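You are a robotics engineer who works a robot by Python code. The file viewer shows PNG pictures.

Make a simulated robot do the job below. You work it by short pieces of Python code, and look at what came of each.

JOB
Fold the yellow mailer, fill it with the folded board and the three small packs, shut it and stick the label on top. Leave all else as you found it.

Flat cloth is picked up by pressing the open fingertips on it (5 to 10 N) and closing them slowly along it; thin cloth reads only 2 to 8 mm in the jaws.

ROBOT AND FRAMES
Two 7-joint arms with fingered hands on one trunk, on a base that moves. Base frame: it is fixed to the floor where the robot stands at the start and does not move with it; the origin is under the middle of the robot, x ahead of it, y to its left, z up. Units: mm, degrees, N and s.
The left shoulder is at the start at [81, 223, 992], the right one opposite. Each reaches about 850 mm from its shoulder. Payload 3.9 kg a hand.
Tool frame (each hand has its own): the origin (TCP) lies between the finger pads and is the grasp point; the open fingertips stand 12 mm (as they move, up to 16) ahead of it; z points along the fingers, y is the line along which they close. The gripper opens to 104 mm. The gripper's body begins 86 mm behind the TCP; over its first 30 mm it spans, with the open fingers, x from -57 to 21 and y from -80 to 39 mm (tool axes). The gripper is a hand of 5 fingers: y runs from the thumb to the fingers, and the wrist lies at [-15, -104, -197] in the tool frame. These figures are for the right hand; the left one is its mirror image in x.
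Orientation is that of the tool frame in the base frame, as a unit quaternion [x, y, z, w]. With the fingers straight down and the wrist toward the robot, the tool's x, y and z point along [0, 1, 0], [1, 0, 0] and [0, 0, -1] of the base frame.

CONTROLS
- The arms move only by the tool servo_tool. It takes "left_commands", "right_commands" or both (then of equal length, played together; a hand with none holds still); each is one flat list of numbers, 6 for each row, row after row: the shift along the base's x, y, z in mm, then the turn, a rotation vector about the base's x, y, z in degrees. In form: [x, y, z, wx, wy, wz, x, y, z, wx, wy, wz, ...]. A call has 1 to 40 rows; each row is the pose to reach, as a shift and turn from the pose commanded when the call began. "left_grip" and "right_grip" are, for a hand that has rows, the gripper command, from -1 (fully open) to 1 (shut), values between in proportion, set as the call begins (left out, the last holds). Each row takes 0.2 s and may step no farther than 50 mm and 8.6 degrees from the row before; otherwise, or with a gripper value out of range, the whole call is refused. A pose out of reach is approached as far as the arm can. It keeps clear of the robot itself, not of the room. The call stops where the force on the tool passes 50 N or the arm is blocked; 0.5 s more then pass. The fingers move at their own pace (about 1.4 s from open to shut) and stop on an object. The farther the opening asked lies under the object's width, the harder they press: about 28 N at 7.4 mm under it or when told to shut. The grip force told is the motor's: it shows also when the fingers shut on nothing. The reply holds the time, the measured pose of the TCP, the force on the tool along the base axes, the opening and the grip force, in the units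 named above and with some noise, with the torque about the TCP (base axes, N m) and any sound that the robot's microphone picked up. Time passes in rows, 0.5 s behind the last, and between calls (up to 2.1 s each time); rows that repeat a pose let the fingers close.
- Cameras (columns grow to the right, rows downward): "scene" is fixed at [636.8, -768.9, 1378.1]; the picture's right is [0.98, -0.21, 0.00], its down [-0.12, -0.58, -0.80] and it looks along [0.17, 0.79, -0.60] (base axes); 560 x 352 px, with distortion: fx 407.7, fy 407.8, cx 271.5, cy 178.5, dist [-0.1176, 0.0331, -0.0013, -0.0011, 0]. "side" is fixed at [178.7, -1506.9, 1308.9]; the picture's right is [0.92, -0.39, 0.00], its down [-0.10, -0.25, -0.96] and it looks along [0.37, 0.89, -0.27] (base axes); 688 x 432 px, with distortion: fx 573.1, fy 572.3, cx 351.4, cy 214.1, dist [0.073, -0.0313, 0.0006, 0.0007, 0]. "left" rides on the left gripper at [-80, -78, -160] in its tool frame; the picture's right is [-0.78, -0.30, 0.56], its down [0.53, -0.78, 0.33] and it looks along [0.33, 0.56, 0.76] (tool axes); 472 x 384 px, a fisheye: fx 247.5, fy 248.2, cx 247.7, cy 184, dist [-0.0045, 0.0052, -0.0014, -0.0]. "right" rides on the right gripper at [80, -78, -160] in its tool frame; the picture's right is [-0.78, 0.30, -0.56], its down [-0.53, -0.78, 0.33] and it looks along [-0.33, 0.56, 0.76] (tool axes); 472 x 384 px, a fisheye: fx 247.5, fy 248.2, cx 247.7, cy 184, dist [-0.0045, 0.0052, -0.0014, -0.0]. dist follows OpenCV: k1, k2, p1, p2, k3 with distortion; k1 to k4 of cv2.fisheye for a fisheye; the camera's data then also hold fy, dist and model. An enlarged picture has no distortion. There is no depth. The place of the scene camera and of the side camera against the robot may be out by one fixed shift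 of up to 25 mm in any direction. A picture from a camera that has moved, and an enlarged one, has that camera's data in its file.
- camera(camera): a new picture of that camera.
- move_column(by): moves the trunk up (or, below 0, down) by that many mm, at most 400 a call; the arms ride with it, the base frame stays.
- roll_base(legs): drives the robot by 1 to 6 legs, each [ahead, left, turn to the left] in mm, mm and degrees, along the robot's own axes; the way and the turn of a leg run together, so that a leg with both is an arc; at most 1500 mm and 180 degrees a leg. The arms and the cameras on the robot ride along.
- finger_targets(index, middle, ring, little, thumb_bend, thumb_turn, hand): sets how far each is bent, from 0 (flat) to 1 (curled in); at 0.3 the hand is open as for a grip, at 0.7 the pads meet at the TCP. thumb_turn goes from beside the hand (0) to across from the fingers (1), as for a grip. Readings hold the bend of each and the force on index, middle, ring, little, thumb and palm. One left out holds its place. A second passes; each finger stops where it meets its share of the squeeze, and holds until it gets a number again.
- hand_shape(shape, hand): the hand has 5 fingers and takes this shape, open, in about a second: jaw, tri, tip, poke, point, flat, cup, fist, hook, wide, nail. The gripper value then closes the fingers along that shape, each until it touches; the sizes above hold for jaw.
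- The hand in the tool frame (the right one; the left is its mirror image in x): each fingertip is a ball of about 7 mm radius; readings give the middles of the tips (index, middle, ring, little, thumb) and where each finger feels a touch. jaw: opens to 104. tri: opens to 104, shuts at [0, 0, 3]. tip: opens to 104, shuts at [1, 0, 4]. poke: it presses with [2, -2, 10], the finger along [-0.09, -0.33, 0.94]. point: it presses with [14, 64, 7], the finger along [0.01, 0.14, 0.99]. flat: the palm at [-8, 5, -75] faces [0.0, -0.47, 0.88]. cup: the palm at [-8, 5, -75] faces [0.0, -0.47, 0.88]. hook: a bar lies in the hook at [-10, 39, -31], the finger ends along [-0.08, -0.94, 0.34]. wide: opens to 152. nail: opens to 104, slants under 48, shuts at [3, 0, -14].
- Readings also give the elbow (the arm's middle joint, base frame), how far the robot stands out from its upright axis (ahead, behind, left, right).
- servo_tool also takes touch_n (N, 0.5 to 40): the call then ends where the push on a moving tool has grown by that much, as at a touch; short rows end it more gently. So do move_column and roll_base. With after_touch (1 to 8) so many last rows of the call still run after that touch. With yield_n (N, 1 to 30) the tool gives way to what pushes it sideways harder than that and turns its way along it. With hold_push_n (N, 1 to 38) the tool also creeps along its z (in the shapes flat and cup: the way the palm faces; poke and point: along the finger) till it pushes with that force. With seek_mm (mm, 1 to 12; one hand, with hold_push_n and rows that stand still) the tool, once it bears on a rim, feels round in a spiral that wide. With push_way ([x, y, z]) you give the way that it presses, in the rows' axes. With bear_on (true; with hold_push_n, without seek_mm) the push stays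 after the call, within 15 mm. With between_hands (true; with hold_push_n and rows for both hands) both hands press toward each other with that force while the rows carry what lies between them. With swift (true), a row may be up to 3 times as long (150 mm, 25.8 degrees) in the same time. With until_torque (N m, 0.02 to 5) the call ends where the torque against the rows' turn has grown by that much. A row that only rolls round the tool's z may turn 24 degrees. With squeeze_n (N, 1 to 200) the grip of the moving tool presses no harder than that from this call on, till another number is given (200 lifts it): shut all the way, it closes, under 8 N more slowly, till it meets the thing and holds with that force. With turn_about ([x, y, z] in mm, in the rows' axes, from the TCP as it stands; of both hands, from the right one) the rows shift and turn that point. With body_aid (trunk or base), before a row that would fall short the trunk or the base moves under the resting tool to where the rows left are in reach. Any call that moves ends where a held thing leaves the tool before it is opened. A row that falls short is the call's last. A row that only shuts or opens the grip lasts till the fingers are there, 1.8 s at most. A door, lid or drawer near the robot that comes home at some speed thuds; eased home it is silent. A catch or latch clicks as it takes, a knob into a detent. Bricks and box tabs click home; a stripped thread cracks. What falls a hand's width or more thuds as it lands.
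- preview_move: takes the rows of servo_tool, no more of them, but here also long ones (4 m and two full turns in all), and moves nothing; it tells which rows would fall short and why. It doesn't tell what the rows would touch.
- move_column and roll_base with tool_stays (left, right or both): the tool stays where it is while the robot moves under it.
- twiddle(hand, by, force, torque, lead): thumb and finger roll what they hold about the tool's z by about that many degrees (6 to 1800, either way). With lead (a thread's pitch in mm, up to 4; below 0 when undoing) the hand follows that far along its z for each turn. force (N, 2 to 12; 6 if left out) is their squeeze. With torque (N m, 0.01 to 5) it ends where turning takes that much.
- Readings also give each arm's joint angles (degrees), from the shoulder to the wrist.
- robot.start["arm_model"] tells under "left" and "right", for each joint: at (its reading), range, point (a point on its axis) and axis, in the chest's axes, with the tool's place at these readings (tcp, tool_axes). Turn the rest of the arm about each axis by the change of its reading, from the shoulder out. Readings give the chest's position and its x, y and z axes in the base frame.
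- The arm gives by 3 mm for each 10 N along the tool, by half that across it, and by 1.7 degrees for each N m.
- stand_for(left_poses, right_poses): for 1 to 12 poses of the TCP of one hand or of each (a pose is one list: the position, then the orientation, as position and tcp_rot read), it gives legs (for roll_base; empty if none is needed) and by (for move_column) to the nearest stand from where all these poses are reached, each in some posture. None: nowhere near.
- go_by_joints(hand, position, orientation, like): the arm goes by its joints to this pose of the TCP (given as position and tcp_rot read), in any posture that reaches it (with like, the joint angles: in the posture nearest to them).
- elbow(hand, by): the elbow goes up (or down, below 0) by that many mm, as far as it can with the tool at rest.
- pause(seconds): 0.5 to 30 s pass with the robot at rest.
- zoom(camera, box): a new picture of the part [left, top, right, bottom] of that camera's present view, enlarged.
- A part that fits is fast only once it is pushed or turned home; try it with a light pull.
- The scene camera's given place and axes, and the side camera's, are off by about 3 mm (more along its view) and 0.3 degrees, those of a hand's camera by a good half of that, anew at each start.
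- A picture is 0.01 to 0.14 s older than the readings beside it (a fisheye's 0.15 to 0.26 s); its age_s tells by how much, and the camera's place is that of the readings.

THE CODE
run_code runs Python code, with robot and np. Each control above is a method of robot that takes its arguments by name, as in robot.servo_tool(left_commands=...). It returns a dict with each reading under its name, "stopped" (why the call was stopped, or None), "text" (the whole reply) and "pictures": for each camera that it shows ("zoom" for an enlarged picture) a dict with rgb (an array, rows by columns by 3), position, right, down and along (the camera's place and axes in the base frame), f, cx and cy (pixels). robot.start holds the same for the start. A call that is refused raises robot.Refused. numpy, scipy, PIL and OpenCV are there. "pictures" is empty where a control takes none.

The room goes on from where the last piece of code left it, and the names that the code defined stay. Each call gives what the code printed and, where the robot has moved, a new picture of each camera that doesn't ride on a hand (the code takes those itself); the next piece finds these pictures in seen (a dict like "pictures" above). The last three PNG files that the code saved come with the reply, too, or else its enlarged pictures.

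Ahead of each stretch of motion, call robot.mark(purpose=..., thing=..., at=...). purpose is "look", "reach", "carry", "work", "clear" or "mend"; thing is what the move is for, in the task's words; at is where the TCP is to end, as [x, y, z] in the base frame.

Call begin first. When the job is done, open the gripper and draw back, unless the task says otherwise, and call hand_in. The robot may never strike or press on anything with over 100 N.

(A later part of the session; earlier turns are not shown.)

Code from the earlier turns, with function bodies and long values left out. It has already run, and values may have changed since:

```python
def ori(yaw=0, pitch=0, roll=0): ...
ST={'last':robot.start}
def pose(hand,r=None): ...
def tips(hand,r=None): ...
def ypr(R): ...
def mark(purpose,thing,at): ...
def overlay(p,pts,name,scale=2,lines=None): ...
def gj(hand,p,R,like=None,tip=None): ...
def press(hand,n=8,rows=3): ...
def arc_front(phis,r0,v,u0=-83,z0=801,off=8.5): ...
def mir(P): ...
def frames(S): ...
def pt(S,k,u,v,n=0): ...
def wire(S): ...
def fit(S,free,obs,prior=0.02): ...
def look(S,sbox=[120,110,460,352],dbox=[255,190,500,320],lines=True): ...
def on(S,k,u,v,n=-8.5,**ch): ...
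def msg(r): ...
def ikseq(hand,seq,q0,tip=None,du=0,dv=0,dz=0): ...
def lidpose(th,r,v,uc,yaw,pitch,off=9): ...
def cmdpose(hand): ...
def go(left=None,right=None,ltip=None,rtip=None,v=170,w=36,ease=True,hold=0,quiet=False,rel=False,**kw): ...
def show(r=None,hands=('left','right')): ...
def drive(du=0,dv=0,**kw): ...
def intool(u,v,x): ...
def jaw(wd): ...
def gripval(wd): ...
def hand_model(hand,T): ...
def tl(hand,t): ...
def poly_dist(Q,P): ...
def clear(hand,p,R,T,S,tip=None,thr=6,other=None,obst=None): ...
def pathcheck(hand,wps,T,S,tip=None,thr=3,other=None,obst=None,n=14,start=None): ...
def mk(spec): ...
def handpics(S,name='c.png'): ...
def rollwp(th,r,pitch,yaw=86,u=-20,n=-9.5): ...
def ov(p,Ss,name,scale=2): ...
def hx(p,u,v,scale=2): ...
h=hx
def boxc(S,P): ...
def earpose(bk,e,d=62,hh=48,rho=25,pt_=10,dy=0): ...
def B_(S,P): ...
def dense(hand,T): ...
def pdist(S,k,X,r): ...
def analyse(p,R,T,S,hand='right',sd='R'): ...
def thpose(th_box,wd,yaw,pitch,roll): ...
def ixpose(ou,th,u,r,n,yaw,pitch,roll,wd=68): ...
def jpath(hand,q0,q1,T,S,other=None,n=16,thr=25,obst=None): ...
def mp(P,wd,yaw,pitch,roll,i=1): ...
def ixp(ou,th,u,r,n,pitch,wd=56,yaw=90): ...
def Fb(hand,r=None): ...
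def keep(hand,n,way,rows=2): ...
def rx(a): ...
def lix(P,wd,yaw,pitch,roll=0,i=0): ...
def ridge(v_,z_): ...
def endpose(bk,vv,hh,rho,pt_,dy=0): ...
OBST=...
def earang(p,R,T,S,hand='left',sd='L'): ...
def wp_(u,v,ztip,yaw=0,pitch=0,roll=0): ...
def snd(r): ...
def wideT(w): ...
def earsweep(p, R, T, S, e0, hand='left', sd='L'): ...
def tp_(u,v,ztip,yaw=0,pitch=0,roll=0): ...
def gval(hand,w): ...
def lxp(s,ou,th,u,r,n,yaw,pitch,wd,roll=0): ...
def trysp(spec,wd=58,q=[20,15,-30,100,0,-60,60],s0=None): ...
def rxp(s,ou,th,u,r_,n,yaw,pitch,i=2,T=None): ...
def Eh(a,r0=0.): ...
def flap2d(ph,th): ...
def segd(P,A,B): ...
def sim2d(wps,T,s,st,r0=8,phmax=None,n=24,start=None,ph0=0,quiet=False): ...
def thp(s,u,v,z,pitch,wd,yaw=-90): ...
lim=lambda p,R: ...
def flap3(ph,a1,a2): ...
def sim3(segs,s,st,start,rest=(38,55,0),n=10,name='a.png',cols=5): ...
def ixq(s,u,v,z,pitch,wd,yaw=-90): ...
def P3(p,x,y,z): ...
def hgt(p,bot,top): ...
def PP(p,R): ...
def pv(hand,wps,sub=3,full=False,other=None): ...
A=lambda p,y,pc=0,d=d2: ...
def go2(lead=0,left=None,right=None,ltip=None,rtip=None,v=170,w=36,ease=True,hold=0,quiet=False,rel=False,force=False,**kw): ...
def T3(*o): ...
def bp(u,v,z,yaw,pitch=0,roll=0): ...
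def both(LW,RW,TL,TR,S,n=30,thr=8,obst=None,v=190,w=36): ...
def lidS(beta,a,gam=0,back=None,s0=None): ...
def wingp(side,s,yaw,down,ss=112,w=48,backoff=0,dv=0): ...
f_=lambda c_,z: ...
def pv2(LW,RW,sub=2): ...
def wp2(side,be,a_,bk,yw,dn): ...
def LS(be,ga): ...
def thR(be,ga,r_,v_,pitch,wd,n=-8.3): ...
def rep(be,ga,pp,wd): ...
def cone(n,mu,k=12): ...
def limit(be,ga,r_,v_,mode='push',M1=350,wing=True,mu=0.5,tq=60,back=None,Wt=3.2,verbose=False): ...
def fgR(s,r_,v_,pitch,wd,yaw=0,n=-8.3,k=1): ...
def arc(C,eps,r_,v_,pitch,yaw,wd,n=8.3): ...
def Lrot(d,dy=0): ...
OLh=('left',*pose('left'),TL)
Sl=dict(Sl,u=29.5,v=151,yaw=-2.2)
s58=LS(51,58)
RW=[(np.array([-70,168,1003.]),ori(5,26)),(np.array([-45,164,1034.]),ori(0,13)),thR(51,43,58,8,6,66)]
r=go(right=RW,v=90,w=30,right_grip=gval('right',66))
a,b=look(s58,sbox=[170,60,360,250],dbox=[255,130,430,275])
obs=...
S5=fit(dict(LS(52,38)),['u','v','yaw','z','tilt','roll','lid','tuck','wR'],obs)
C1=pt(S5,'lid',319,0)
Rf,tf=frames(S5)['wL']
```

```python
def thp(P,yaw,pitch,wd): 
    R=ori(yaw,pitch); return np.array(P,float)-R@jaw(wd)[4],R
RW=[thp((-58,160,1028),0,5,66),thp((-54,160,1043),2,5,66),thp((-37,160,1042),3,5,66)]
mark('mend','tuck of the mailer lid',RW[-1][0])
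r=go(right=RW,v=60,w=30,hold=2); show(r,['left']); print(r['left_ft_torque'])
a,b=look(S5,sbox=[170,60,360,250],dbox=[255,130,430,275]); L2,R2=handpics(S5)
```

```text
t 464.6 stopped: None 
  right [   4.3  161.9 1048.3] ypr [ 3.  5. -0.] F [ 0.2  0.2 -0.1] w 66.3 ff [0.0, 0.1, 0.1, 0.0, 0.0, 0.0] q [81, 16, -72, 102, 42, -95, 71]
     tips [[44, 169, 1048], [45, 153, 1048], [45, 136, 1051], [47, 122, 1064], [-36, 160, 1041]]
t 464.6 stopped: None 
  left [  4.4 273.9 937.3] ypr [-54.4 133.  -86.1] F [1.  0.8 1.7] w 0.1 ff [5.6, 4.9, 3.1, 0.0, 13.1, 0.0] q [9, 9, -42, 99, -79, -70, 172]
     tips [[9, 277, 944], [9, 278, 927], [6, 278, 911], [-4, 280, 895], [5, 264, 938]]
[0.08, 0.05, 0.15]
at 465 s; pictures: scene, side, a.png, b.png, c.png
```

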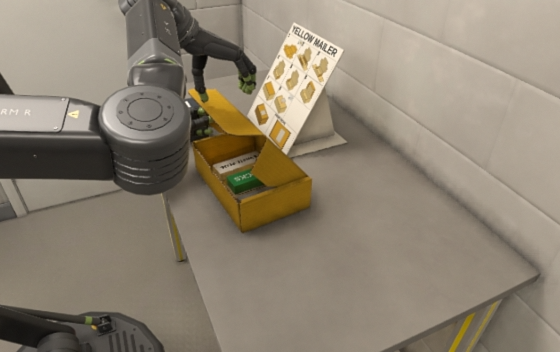

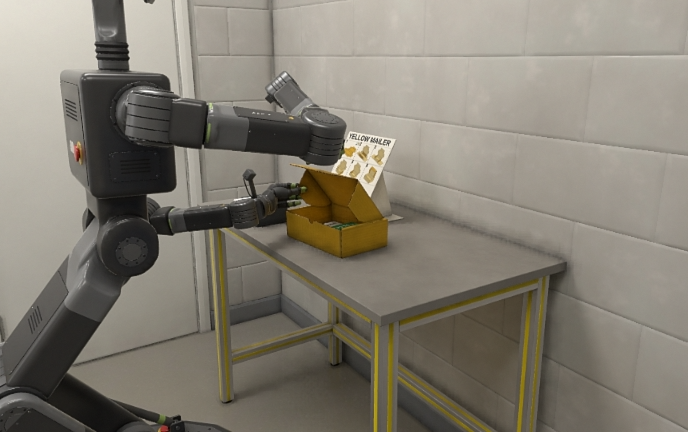

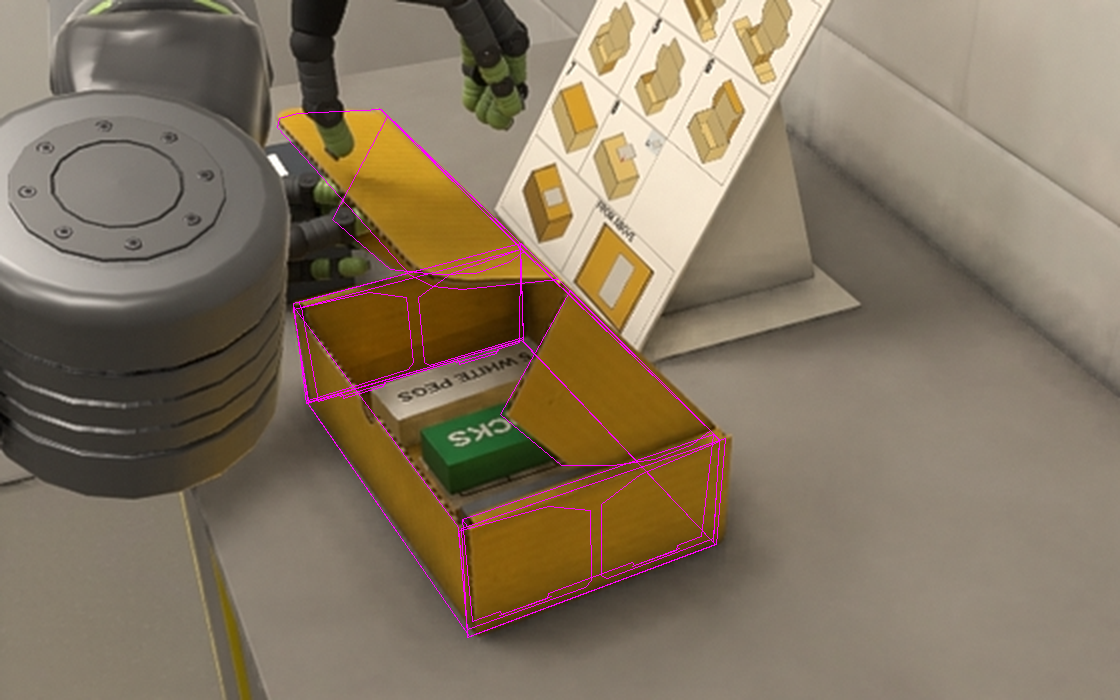

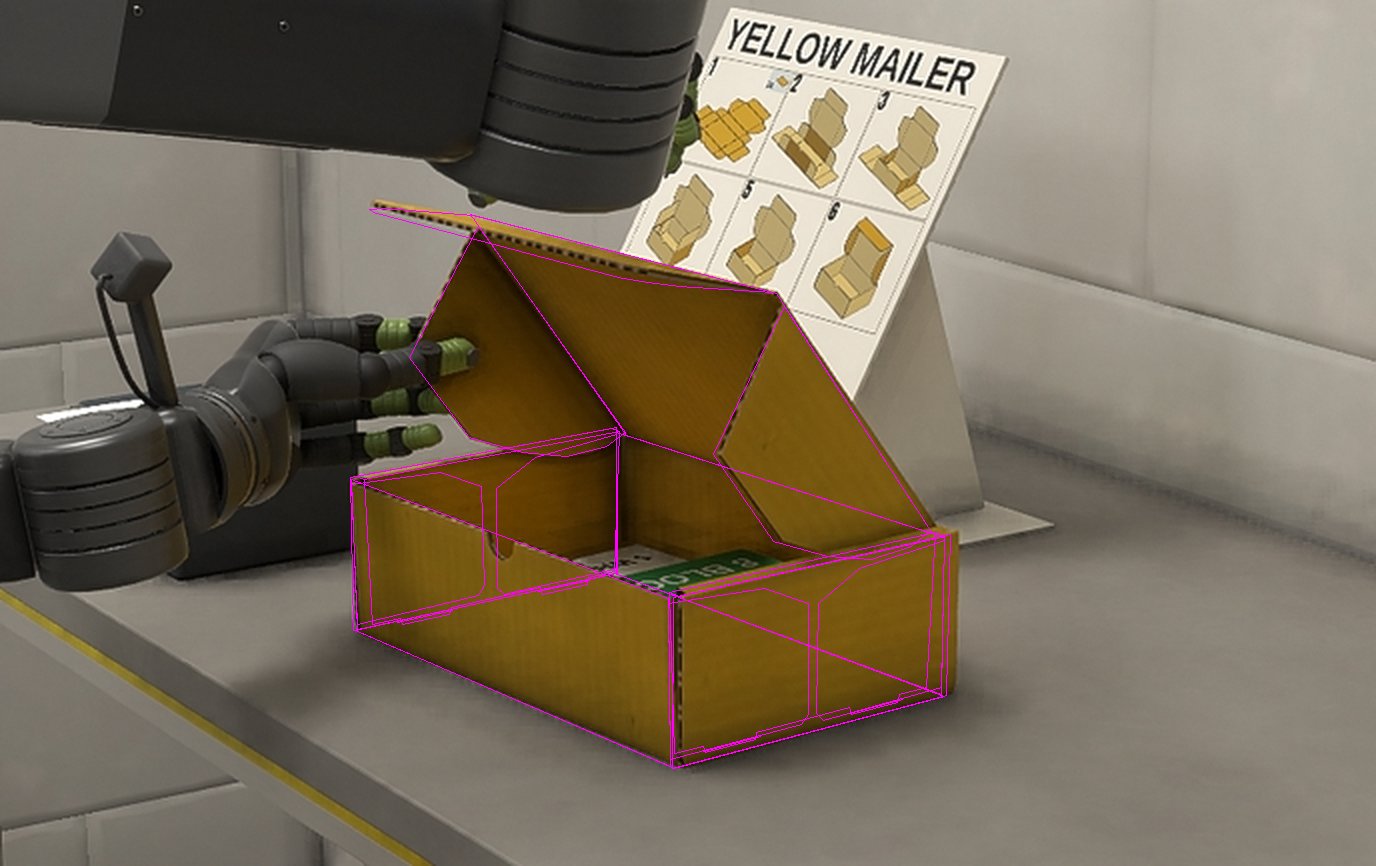

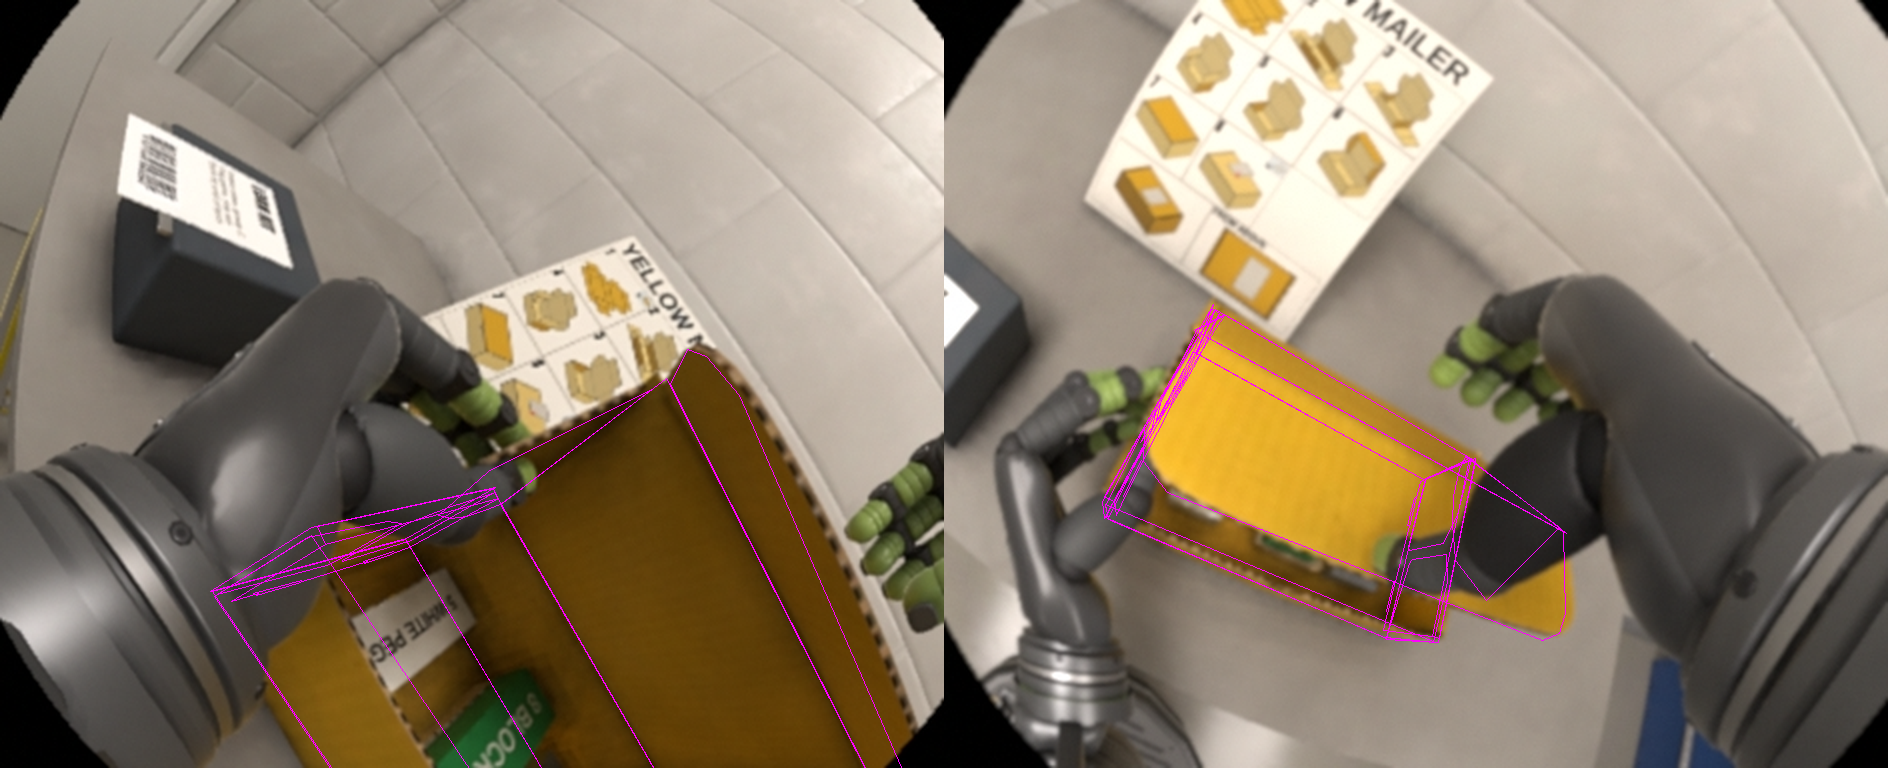

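```python
Sl=dict(Sl,u=43.3,v=154.5,yaw=6.4)
TL=tl('left',np.array(ST['last']['left_fingertips'])); OLh=('left',*pose('left'),TL)
seq=[(52.5,38,60,5),(51.5,52,59,5),(50.5,66,58,5),(49.5,78,57,5),(49,86,56,4)]
RW=[thR(be,ga,r_,14,p_,66) for be,ga,r_,p_ in seq]
for (be,ga,r_,p_),pp in zip(seq,RW): rep(be,ga,pp,66)
print(clear(*OLh,LS(49,88),thr=8))
mark('work','tuck of the mailer lid',RW[-1][0])
r=go(right=RW,v=45,w=30,hold=3); show(r,['left']); print(r['left_ft_torque'])
a,b=look(LS(49,86),sbox=[170,60,360,250],dbox=[255,130,430,275]); L2,R2=handpics(LS(49,86))
```

```text
(52.5, 38) TCP [-32.  14. 233.] th [-73.  14. 227.] mid s 167 gap 28.7 tucktip [-86.  -0. 222.] tuck/thumb2 -1
(51.5, 52) TCP [-37.  14. 216.] th [-78.  14. 210.] mid s 157 gap 17.0 tucktip [-91.  -0. 202.] tuck/thumb2 -1
(50.5, 66) TCP [-38.  14. 199.] th [-79.  14. 193.] mid s 144 gap 7.9 tucktip [-90.  -0. 182.] tuck/thumb2 -1
(49.5, 78) TCP [-37.  14. 185.] th [-77.  14. 179.] mid s 132 gap 2.7 tucktip [-86.   0. 165.] lid/middle2 2, tuck/thumb2 -1
(49, 86) TCP [-33.  14. 176.] th [-74.  14. 171.] mid s 122 gap 0.1 tucktip [-82.   0. 155.] lid/middle2 -1, tuck/thumb2 -1
tuck/thumb1 6, outL/little2 6, spL/little2 6, inL/little2 8, wL/thumb2 -5
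t 467.7 stopped: None 
  right [  9.3 165.6 980.4] ypr [ 6.2  4.7 -0.1] F [0.6 0.1 7.4] w 65.7 ff [2.2, 2.5, 0.8, 0.0, 2.8, 0.1] q [74, 18, -76, 100, 36, -87, 69]
     tips [[49, 176, 979], [51, 159, 980], [51, 142, 984], [50, 128, 996], [-31, 162, 974]]
t 467.7 stopped: None 
  left [  3.6 274.3 935.9] ypr [-57.  135.5 -86. ] F [-0.3 -0.5 -0. ] w 0.1 ff [6.1, 4.3, 2.5, 0.0, 13.5, 0.0] q [9, 9, -43, 99, -79, -70, 172]
     tips [[8, 277, 943], [9, 278, 925], [5, 279, 910], [-5, 280, 893], [4, 264, 935]]
[0.03, 0.04, 0.12]
at 468 s; pictures: scene, side, a.png, b.png, c.png
```

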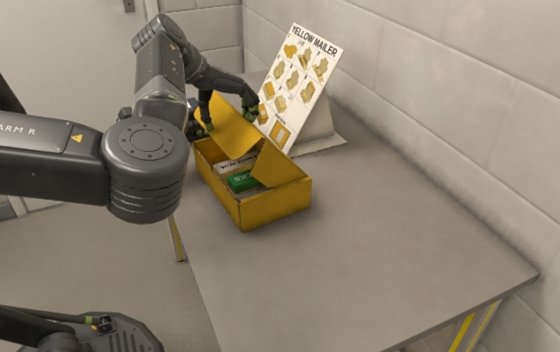

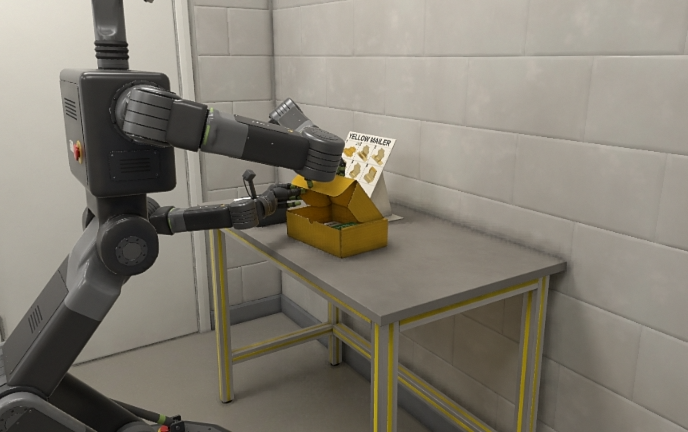

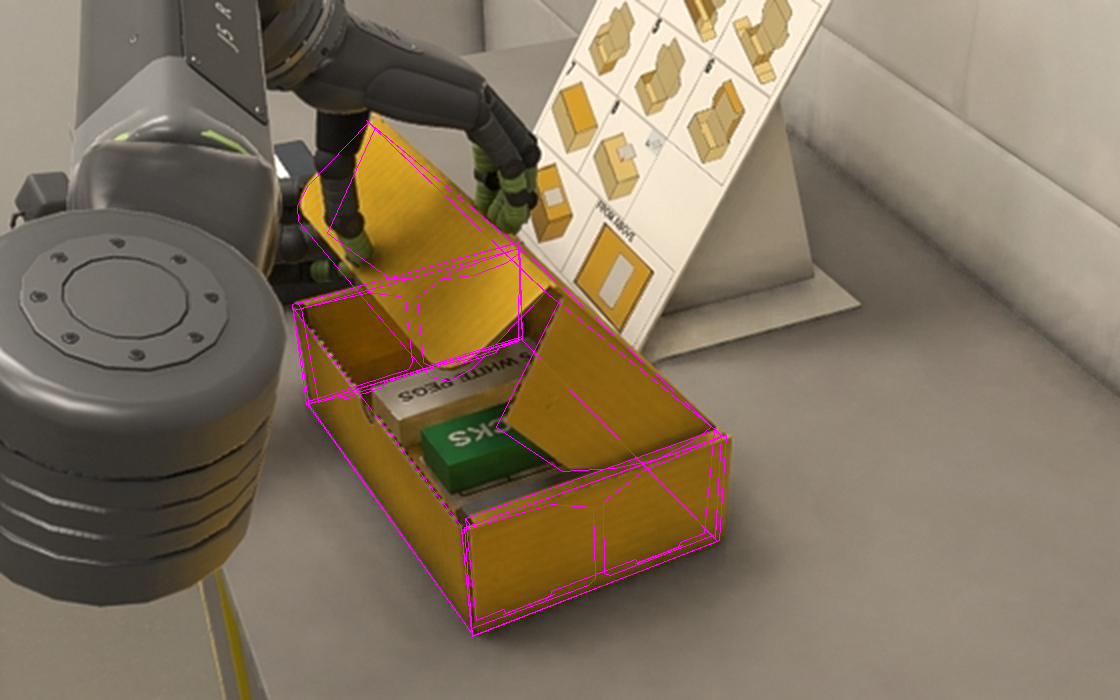

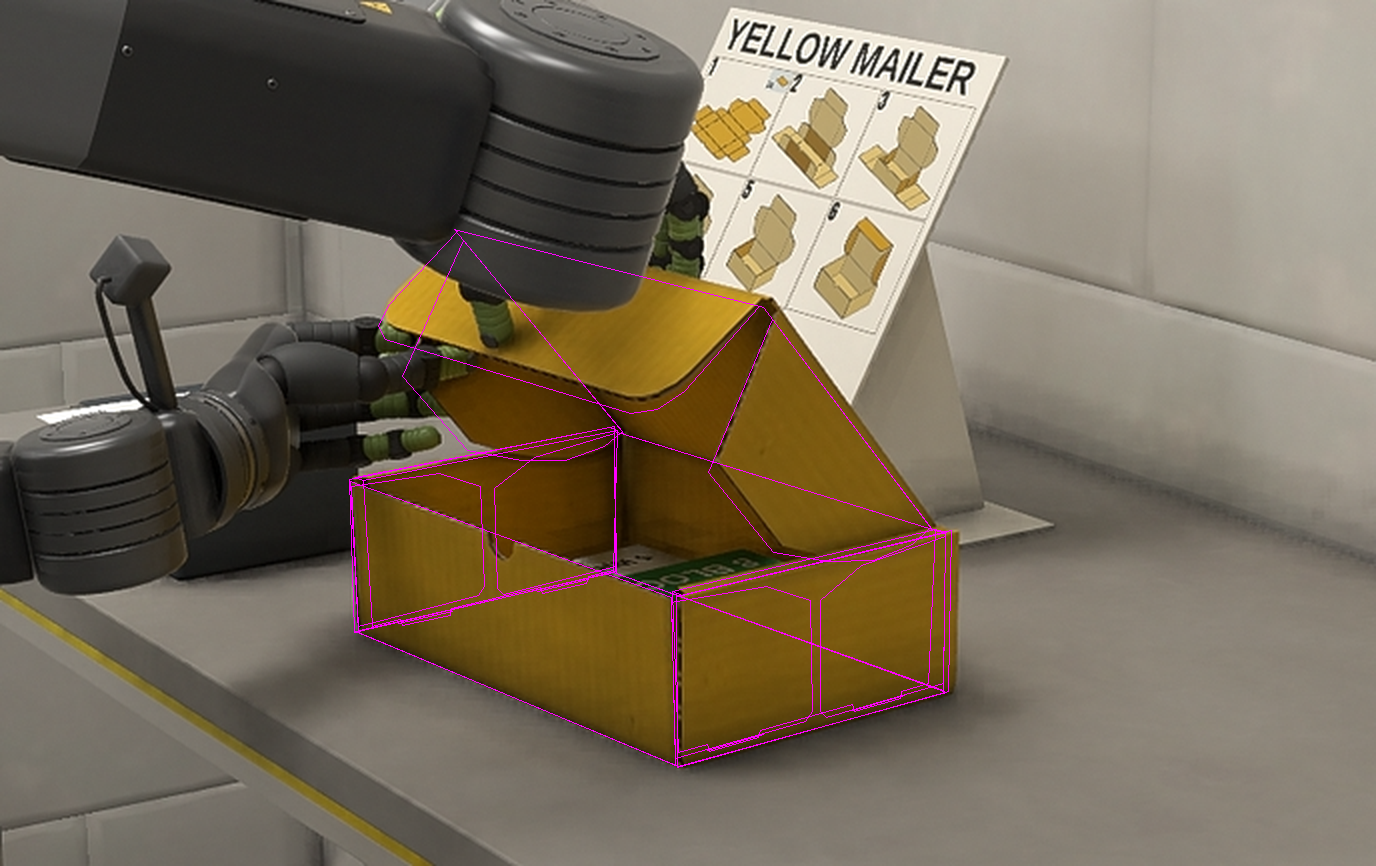

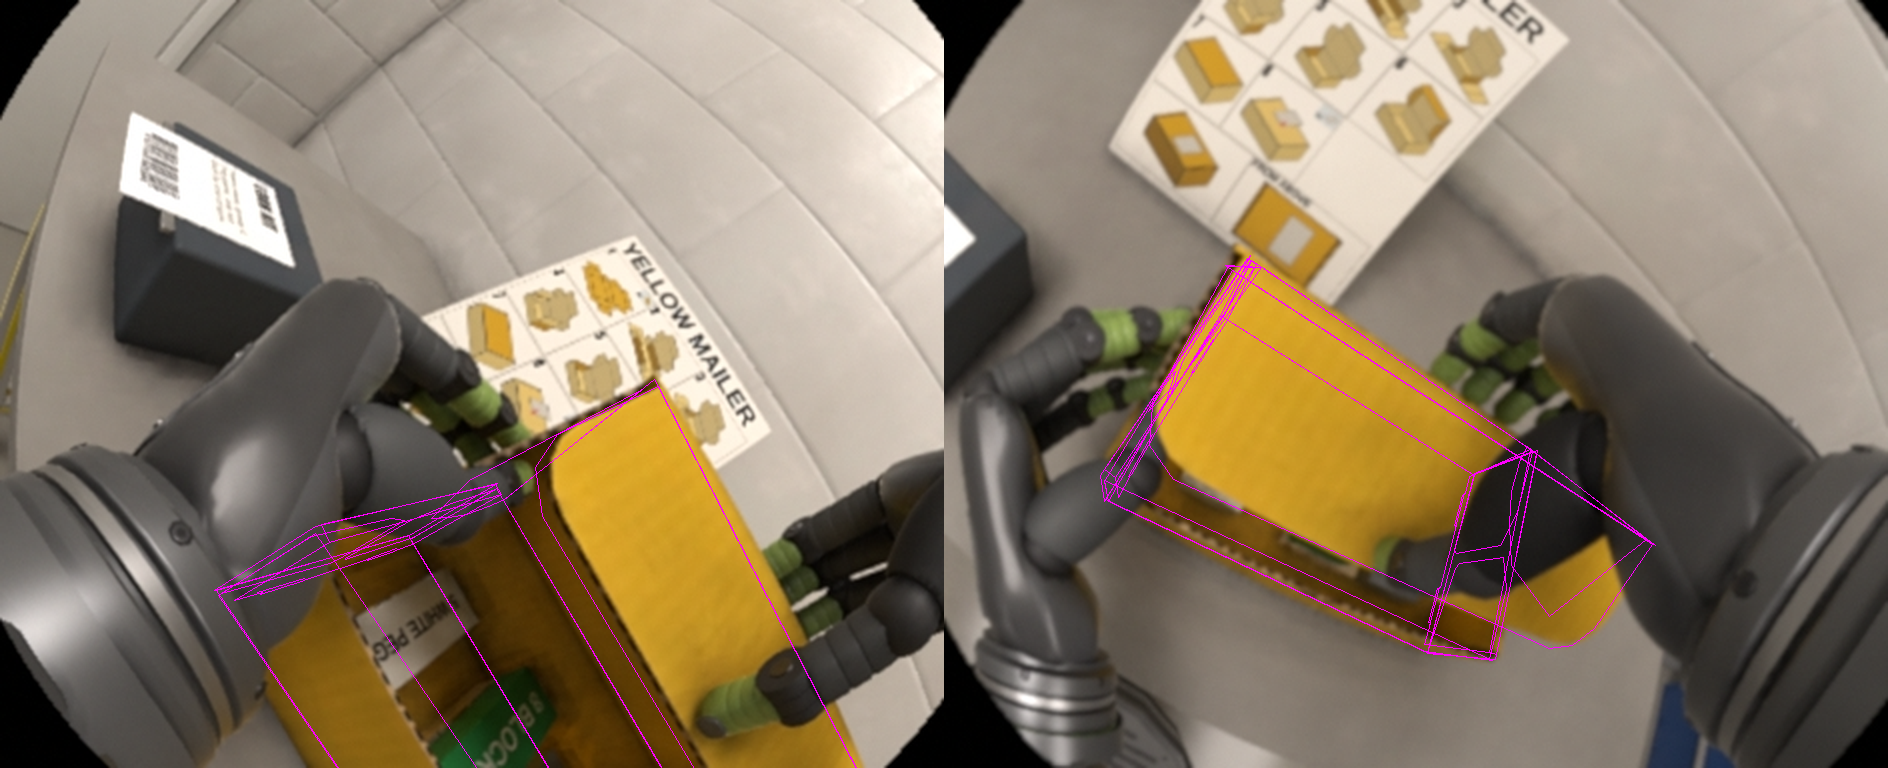

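```python
obs=[(h(b,679,767),'base',(-81.5,-128)),(h(b,954,693),'base',(81.5,-128)),(h(b,355,633),'base',(-81.5,128)),(h(b,679,596),'outR',(-82.5,-207)),(h(b,958,532),'outR',(82.5,-207)),(h(b,936,528),'lid',(159,-117)),(h(b,771,299),'lid',(319,-117)),(h(b,714,463),'wR',(288,-187)),(h(b,660,394),'tuck',(385,-108)),
(h(a,474,636),'base',(-81.5,-128)),(h(a,730,438),'outR',(82.5,-207)),(h(a,468,525),'outR',(-82.5,-207)),(h(a,716,430),'lid',(159,-117)),(h(a,553,285),'lid',(319,-117)),(h(a,503,422),'wR',(288,-187)),(h(a,378,115),'lid',(319,117)),(h(a,452,367),'tuck',(385,-108))]
S6=fit(dict(LS(51,85)),['u','v','yaw','z','tilt','roll','lid','tuck','wR'],obs)
Rf,tf=frames(S6)['tuck']; print(((tips('right')-tf)@Rf).round()[4]); Rf,tf=frames(S6)['lid']; print(((tips('right')-tf)@Rf).round()[:3])
pL,RL=cmdpose('left')
LW=[(pL+[-70,-1,2],RL),(pL+[-140,45,10],RL)]
ORh=('right',*pose('right'),np.array(ST['last']['right_fingertips']))
pathcheck('left',LW,jaw(22),S6,thr=5,other=ORh,obst=OBST); pv('left',LW)
```

```text
rms 0.88 {'u': 44.6, 'v': 153.0, 'yaw': 5.9, 'front': 88.6, 'back': 90.5, 'lid': 39.0, 'z': -0.4, 'tuck': 83.6, 'wR': 87.6, 'ebR': 90, 'efR': 87.2, 'outR': 90, 'rollR': 180, 'ebL': 90, 'tilt': 0.3, 'roll': -0.4, 'efL': 90, 'outL': 90, 'rollL': 180, 'wL': 89}
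[380.  15.  -7.]
[[285.  21.  -7.]
 [285.   4.  -7.]
 [289. -13.  -8.]]
left path: ['1/14: wL/thumb2 3', '2/14: wL/thumb2 2']
left 6 every row is in reach
at 468 s; pictures: scene, side
```

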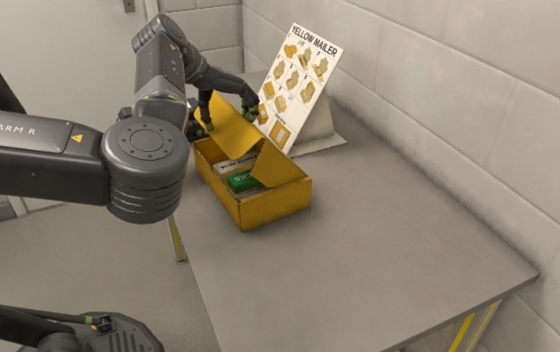

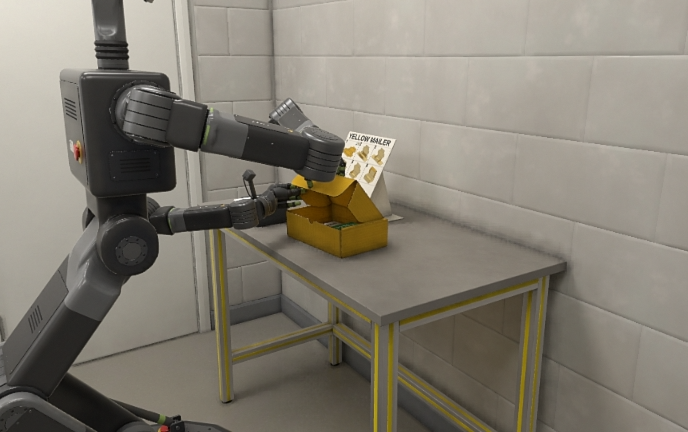

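```python
mark('clear','left wing of the mailer lid',LW[-1][0])
r=go2(lead=2,left=LW,v=120,left_grip=gval('left',24)); show(r,['right'])
a,b=look(S6,sbox=[170,60,360,250],dbox=[255,130,430,275]); L2,R2=handpics(S6)
```

```text
t 472.3 stopped: None 
  left [-137.3  318.1  947.2] ypr [-61.3 139.6 -86.1] F [ 0.1  0.1 -0.8] w 22.6 ff [0.0, 0.1, 0.0, 0.1, 0.0, 0.1] q [-16, 17, -40, 122, -90, -69, 173]
     tips [[-129, 336, 955], [-129, 336, 937], [-132, 337, 920], [-142, 342, 906], [-138, 298, 946]]
t 472.3 stopped: None 
  right [  6.1 165.5 977.5] ypr [ 6.2  4.1 -0.2] F [-2.3 -0.2  2.4] w 66.5 ff [0.5, 0.7, 0.2, 0.1, 2.9, 0.0] q [74, 18, -76, 100, 36, -87, 69]
     tips [[46, 176, 976], [47, 159, 977], [47, 141, 980], [47, 128, 993], [-38, 161, 972]]
at 472 s; pictures: scene, side, a.png, b.png, c.png
```

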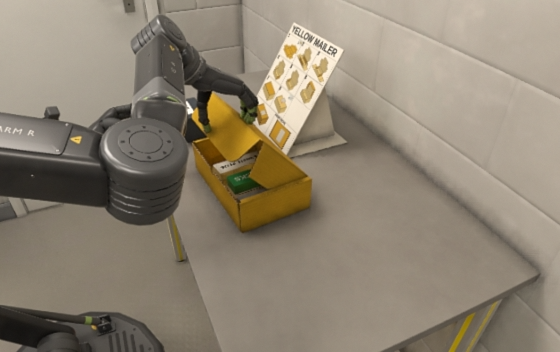

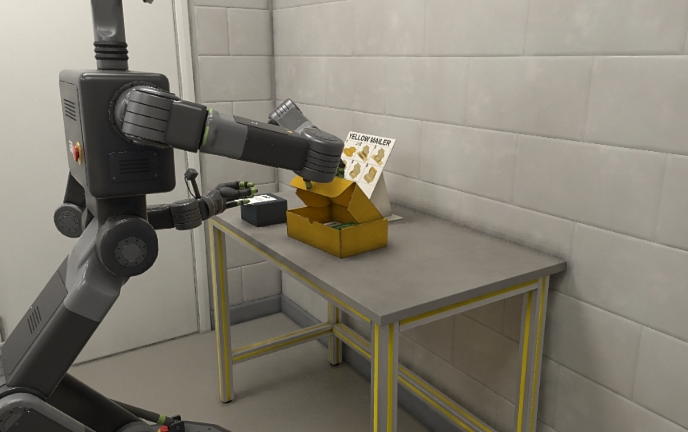

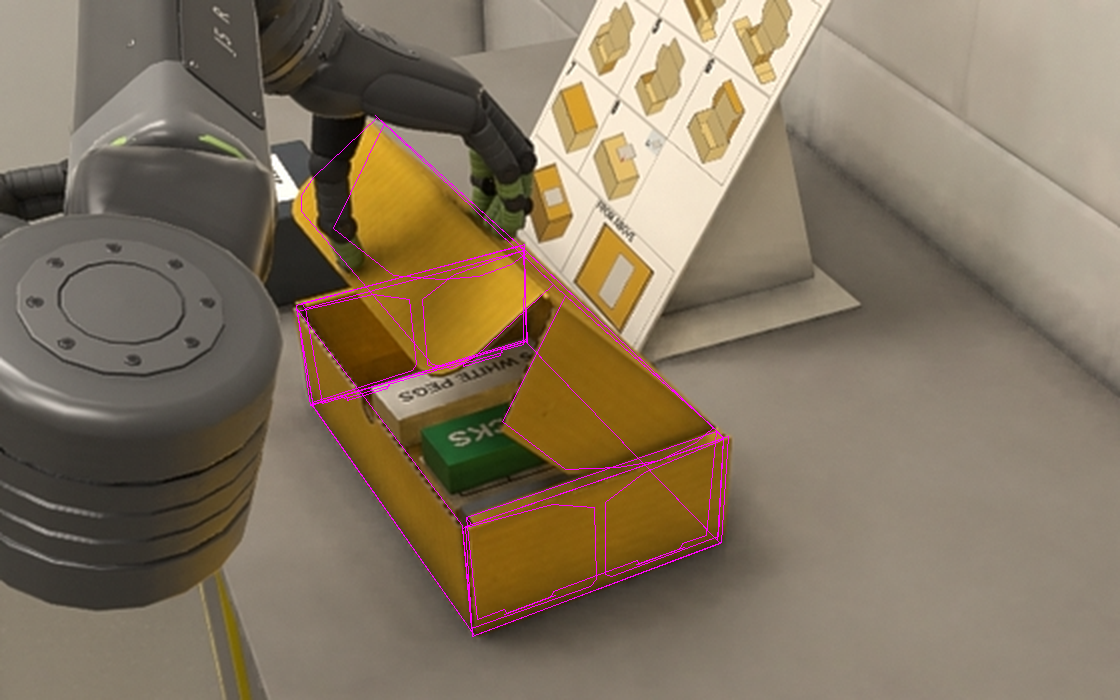

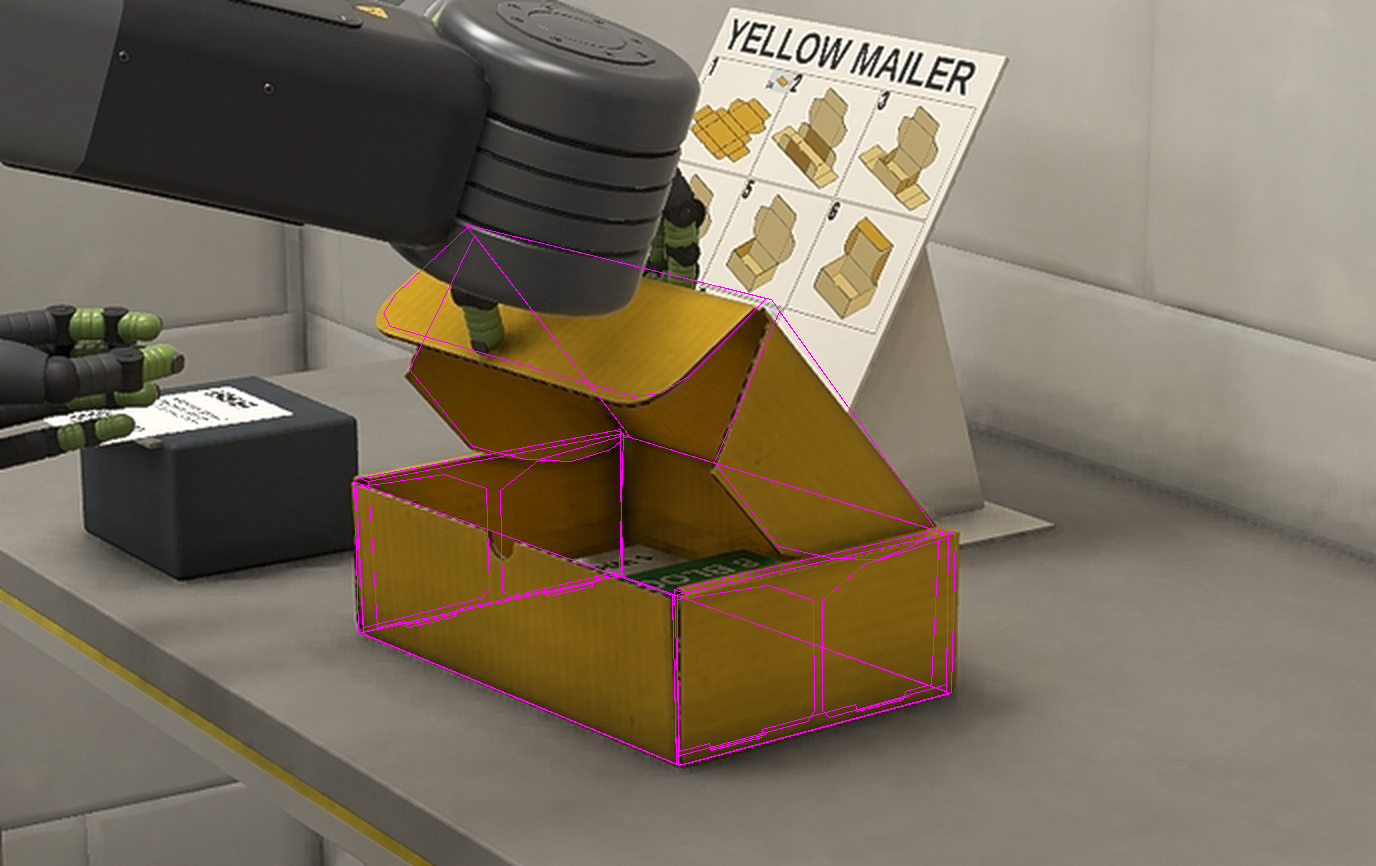

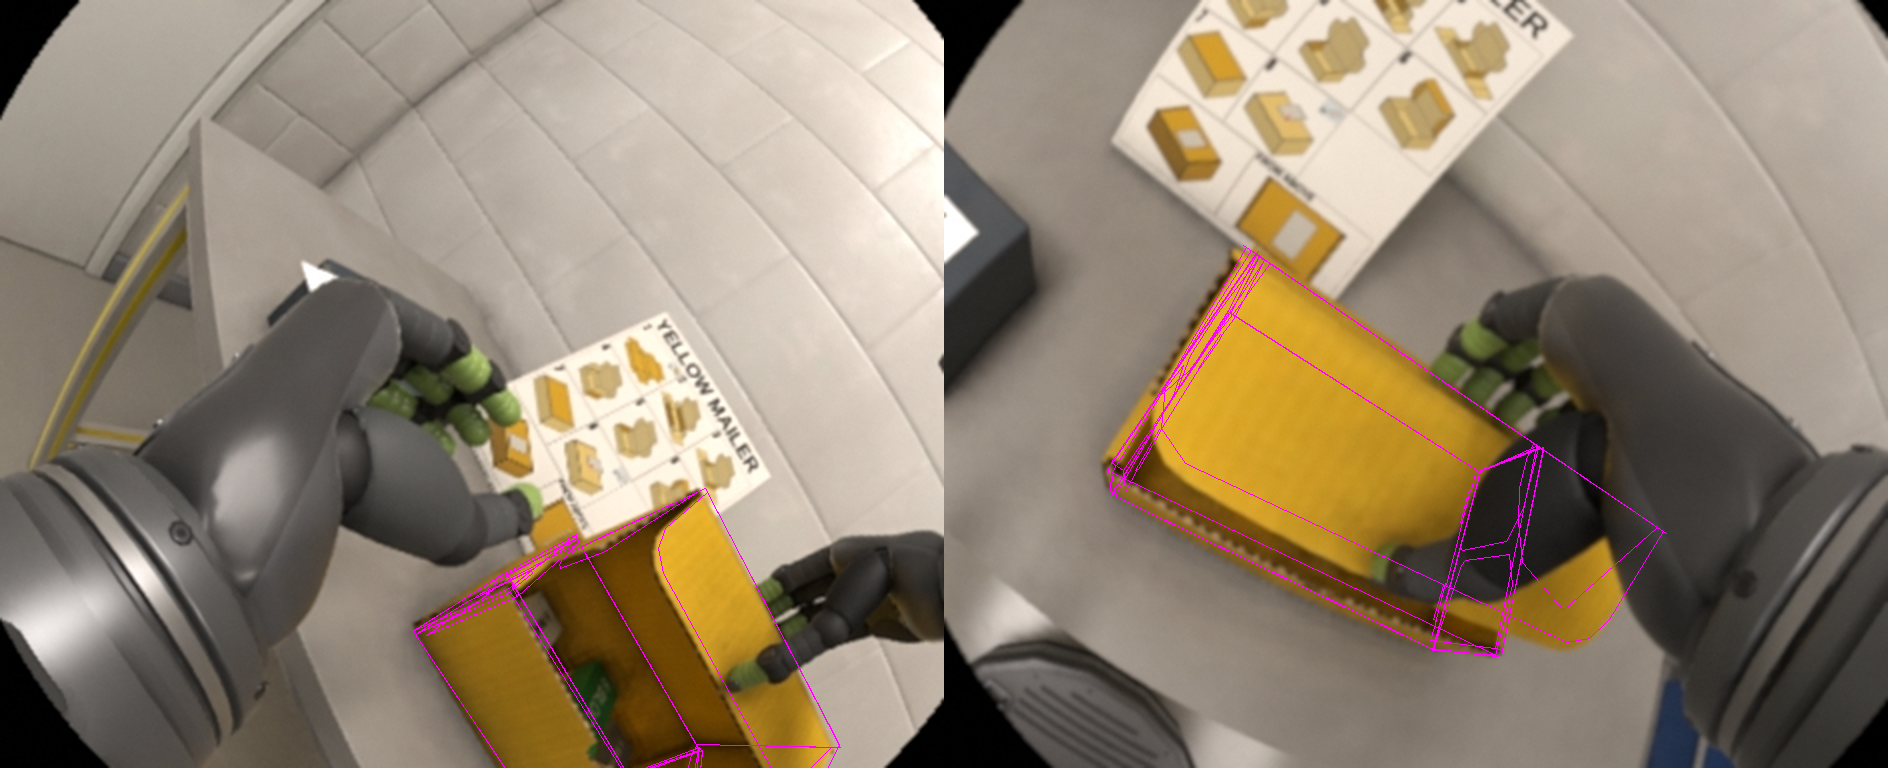

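```python
obs=[(h(b,679,767),'base',(-81.5,-128)),(h(b,954,693),'base',(81.5,-128)),(h(b,355,633),'base',(-81.5,128)),(h(b,679,596),'outR',(-82.5,-207)),(h(b,958,532),'outR',(82.5,-207)),(h(b,936,528),'lid',(159,-117)),(h(b,762,309),'lid',(319,-117)),(h(b,712,472),'wR',(288,-187)),(h(b,645,402),'tuck',(385,-108)),(h(b,406,375),'wL',(288,187)),
(h(a,474,636),'base',(-81.5,-128)),(h(a,730,438),'outR',(82.5,-207)),(h(a,468,525),'outR',(-82.5,-207)),(h(a,716,430),'lid',(159,-117)),(h(a,545,294),'lid',(319,-117)),(h(a,501,429),'wR',(288,-187)),(h(a,371,121),'lid',(319,117)),(h(a,440,375),'tuck',(385,-108))]
S7=fit(dict(LS(48,82)),['u','v','yaw','lid','tuck','wR','wL'],obs)
def cst(s):
    T=tips('right'); Rf,tf=frames(s)['tuck']; t=(T[4]-tf)@Rf; Rf,tf=frames(s)['lid']; f=(T[1]-tf)@Rf; th=(T[4]-tf)@Rf
    be=180-s['back']-s['lid']; tip=boxc(s,pt(s,'tuck',391,0))
    print('beta %.1f gam %.1f | thumb r %.0f n %.1f v %.0f | finger d %.0f n %.1f | D %.1f ang %.1f | tip u %.1f z %.1f rad %.1f | thumb'%(be,s['tuck'],t[0]-319,t[2],t[1],319-f[0],f[2],np.hypot(th[0]-f[0],th[2]-f[2]),np.degrees(np.arctan2(th[2]-f[2],th[0]-f[0])),tip[0],tip[2],np.linalg.norm(pt(s,'tuck',391,0)-pt(s,'lid',159,0))),boxc(s,T[4]).round(1))
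cst(S7); Sl=dict(Sl,u=S7['u'],v=S7['v'],yaw=S7['yaw'])
def cage(be,d,th,wd,v_=4,n=-7):
    R=ori(Sl['yaw'],th-be); return pt(LS(be,90),'lid',319-d,v_,n)-R@jaw(wd)[1],R
def pred(be,d,th,wd,give=3):
    p,R=cage(be,d,th,wd); T=p+R@(jaw(wd)[4]-[0,give,0]); Rf,tf=frames(LS(be,90))['lid']; x=(T-tf)@Rf; s_,w_=x[0]-319,x[2]
    r_=np.sqrt(s_**2+w_**2-7.5**2); g=np.degrees(np.arctan2(w_,s_)+np.arctan2(7.5,r_)); print((be,d,th,wd),'TCP',p.round(),'r %.0f gam %.0f'%(r_,g),boxc(Sl,T).round())
print(cmdpose('right')[0],ypr(cmdpose('right')[1]))
for x in((48,34,52,66),(40,35,57,58),(32,36,62,50),(24,36,63,46),(24,38,61,46)): pred(*x)
```

```text
rms 1.08 {'u': 45.3, 'v': 154.3, 'yaw': 5.8, 'front': 88.6, 'back': 90.5, 'lid': 40.9, 'z': 0, 'tuck': 79.2, 'wR': 87.4, 'ebR': 90, 'efR': 87.2, 'outR': 90, 'rollR': 180, 'ebL': 90, 'tilt': 0, 'roll': 0, 'efL': 90, 'outL': 90, 'rollL': 180, 'wL': 88.0}
beta 48.6 gam 79.2 | thumb r 62 n -6.1 v 15 | finger d 35 n -6.3 | D 84.4 ang 51.8 | tip u -87.0 z 160.9 rad 187.4 | thumb [-81.7  15.3 171. ]
[  8.1 165.1 977.2] [ 6.2  4.1 -0.2]
(48, 34, 52, 66) TCP [  6. 165. 978.] r 61 gam 79 [-82.  15. 172.]
(40, 35, 57, 58) TCP [ -2. 165. 958.] r 56 gam 90 [-84.  15. 142.]
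(32, 36, 62, 50) TCP [ -6. 164. 938.] r 52 gam 101 [-80.  15. 116.]
(24, 36, 63, 46) TCP [-11. 164. 920.] r 49 gam 105 [-80.  15.  95.]
(24, 38, 61, 46) TCP [-10. 164. 920.] r 48 gam 106 [-80.  15.  96.]
at 472 s; pictures: scene, side
```

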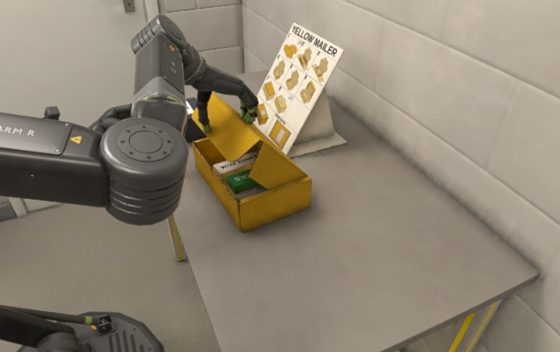

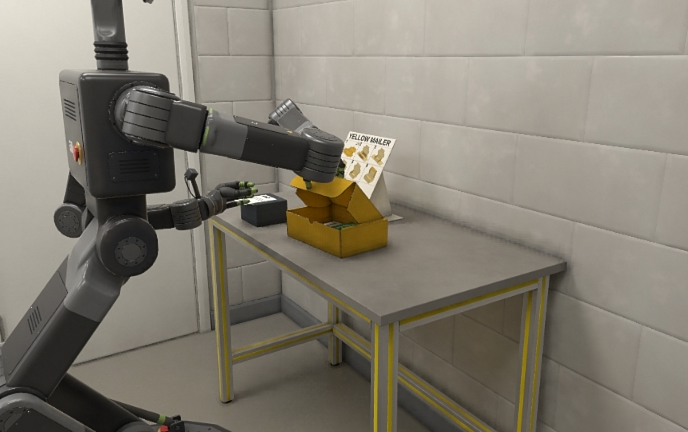

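```python
TL=tl('left',np.array(ST['last']['left_fingertips'])); OLh=('left',*pose('left'),TL)
for x,ga in(((40,35,57,58),90),((32,36,62,50),101),((24,36,63,46),105),((12,30,52,70),98),((0,20,40,80),92)): print(x,clear('right',*cage(*x),jaw(x[3]),LS(x[0],ga),thr=3,other=OLh))
RW=[cage(44.5,35,54,58),cage(40,35,57,58)]
mark('work','lid of the mailer',RW[-1][0])
r=go(right=RW,v=35,w=16,right_grip=gval('right',58),hold=2)
a,b=look(LS(40,90),sbox=[170,60,360,250],dbox=[255,130,430,275]); L2,R2=handpics(LS(40,90))
```

```text
(40, 35, 57, 58) lid/middle2 -2, tuck/thumb2 -3
(32, 36, 62, 50) lid/middle2 -2, tuck/thumb2 -4
(24, 36, 63, 46) lid/middle2 -2, tuck/thumb2 -4
(12, 30, 52, 70) lid/middle2 -2
(0, 20, 40, 80) lid/middle2 -2, HAND cam/flange 22
t 474.0 stopped: None 
  right [ -2.9 164.6 960.9] ypr [ 5.9 17.   0.2] F [-0.9 -0.5  2.9] w 59.3 ff [2.2, 1.5, 0.2, 0.0, 3.7, 0.0] q [70, 21, -82, 109, 18, -85, 79]
     tips [[33, 173, 968], [35, 158, 968], [34, 141, 971], [30, 125, 982], [-38, 161, 947]]
at 474 s; pictures: scene, side, a.png, b.png, c.png
```

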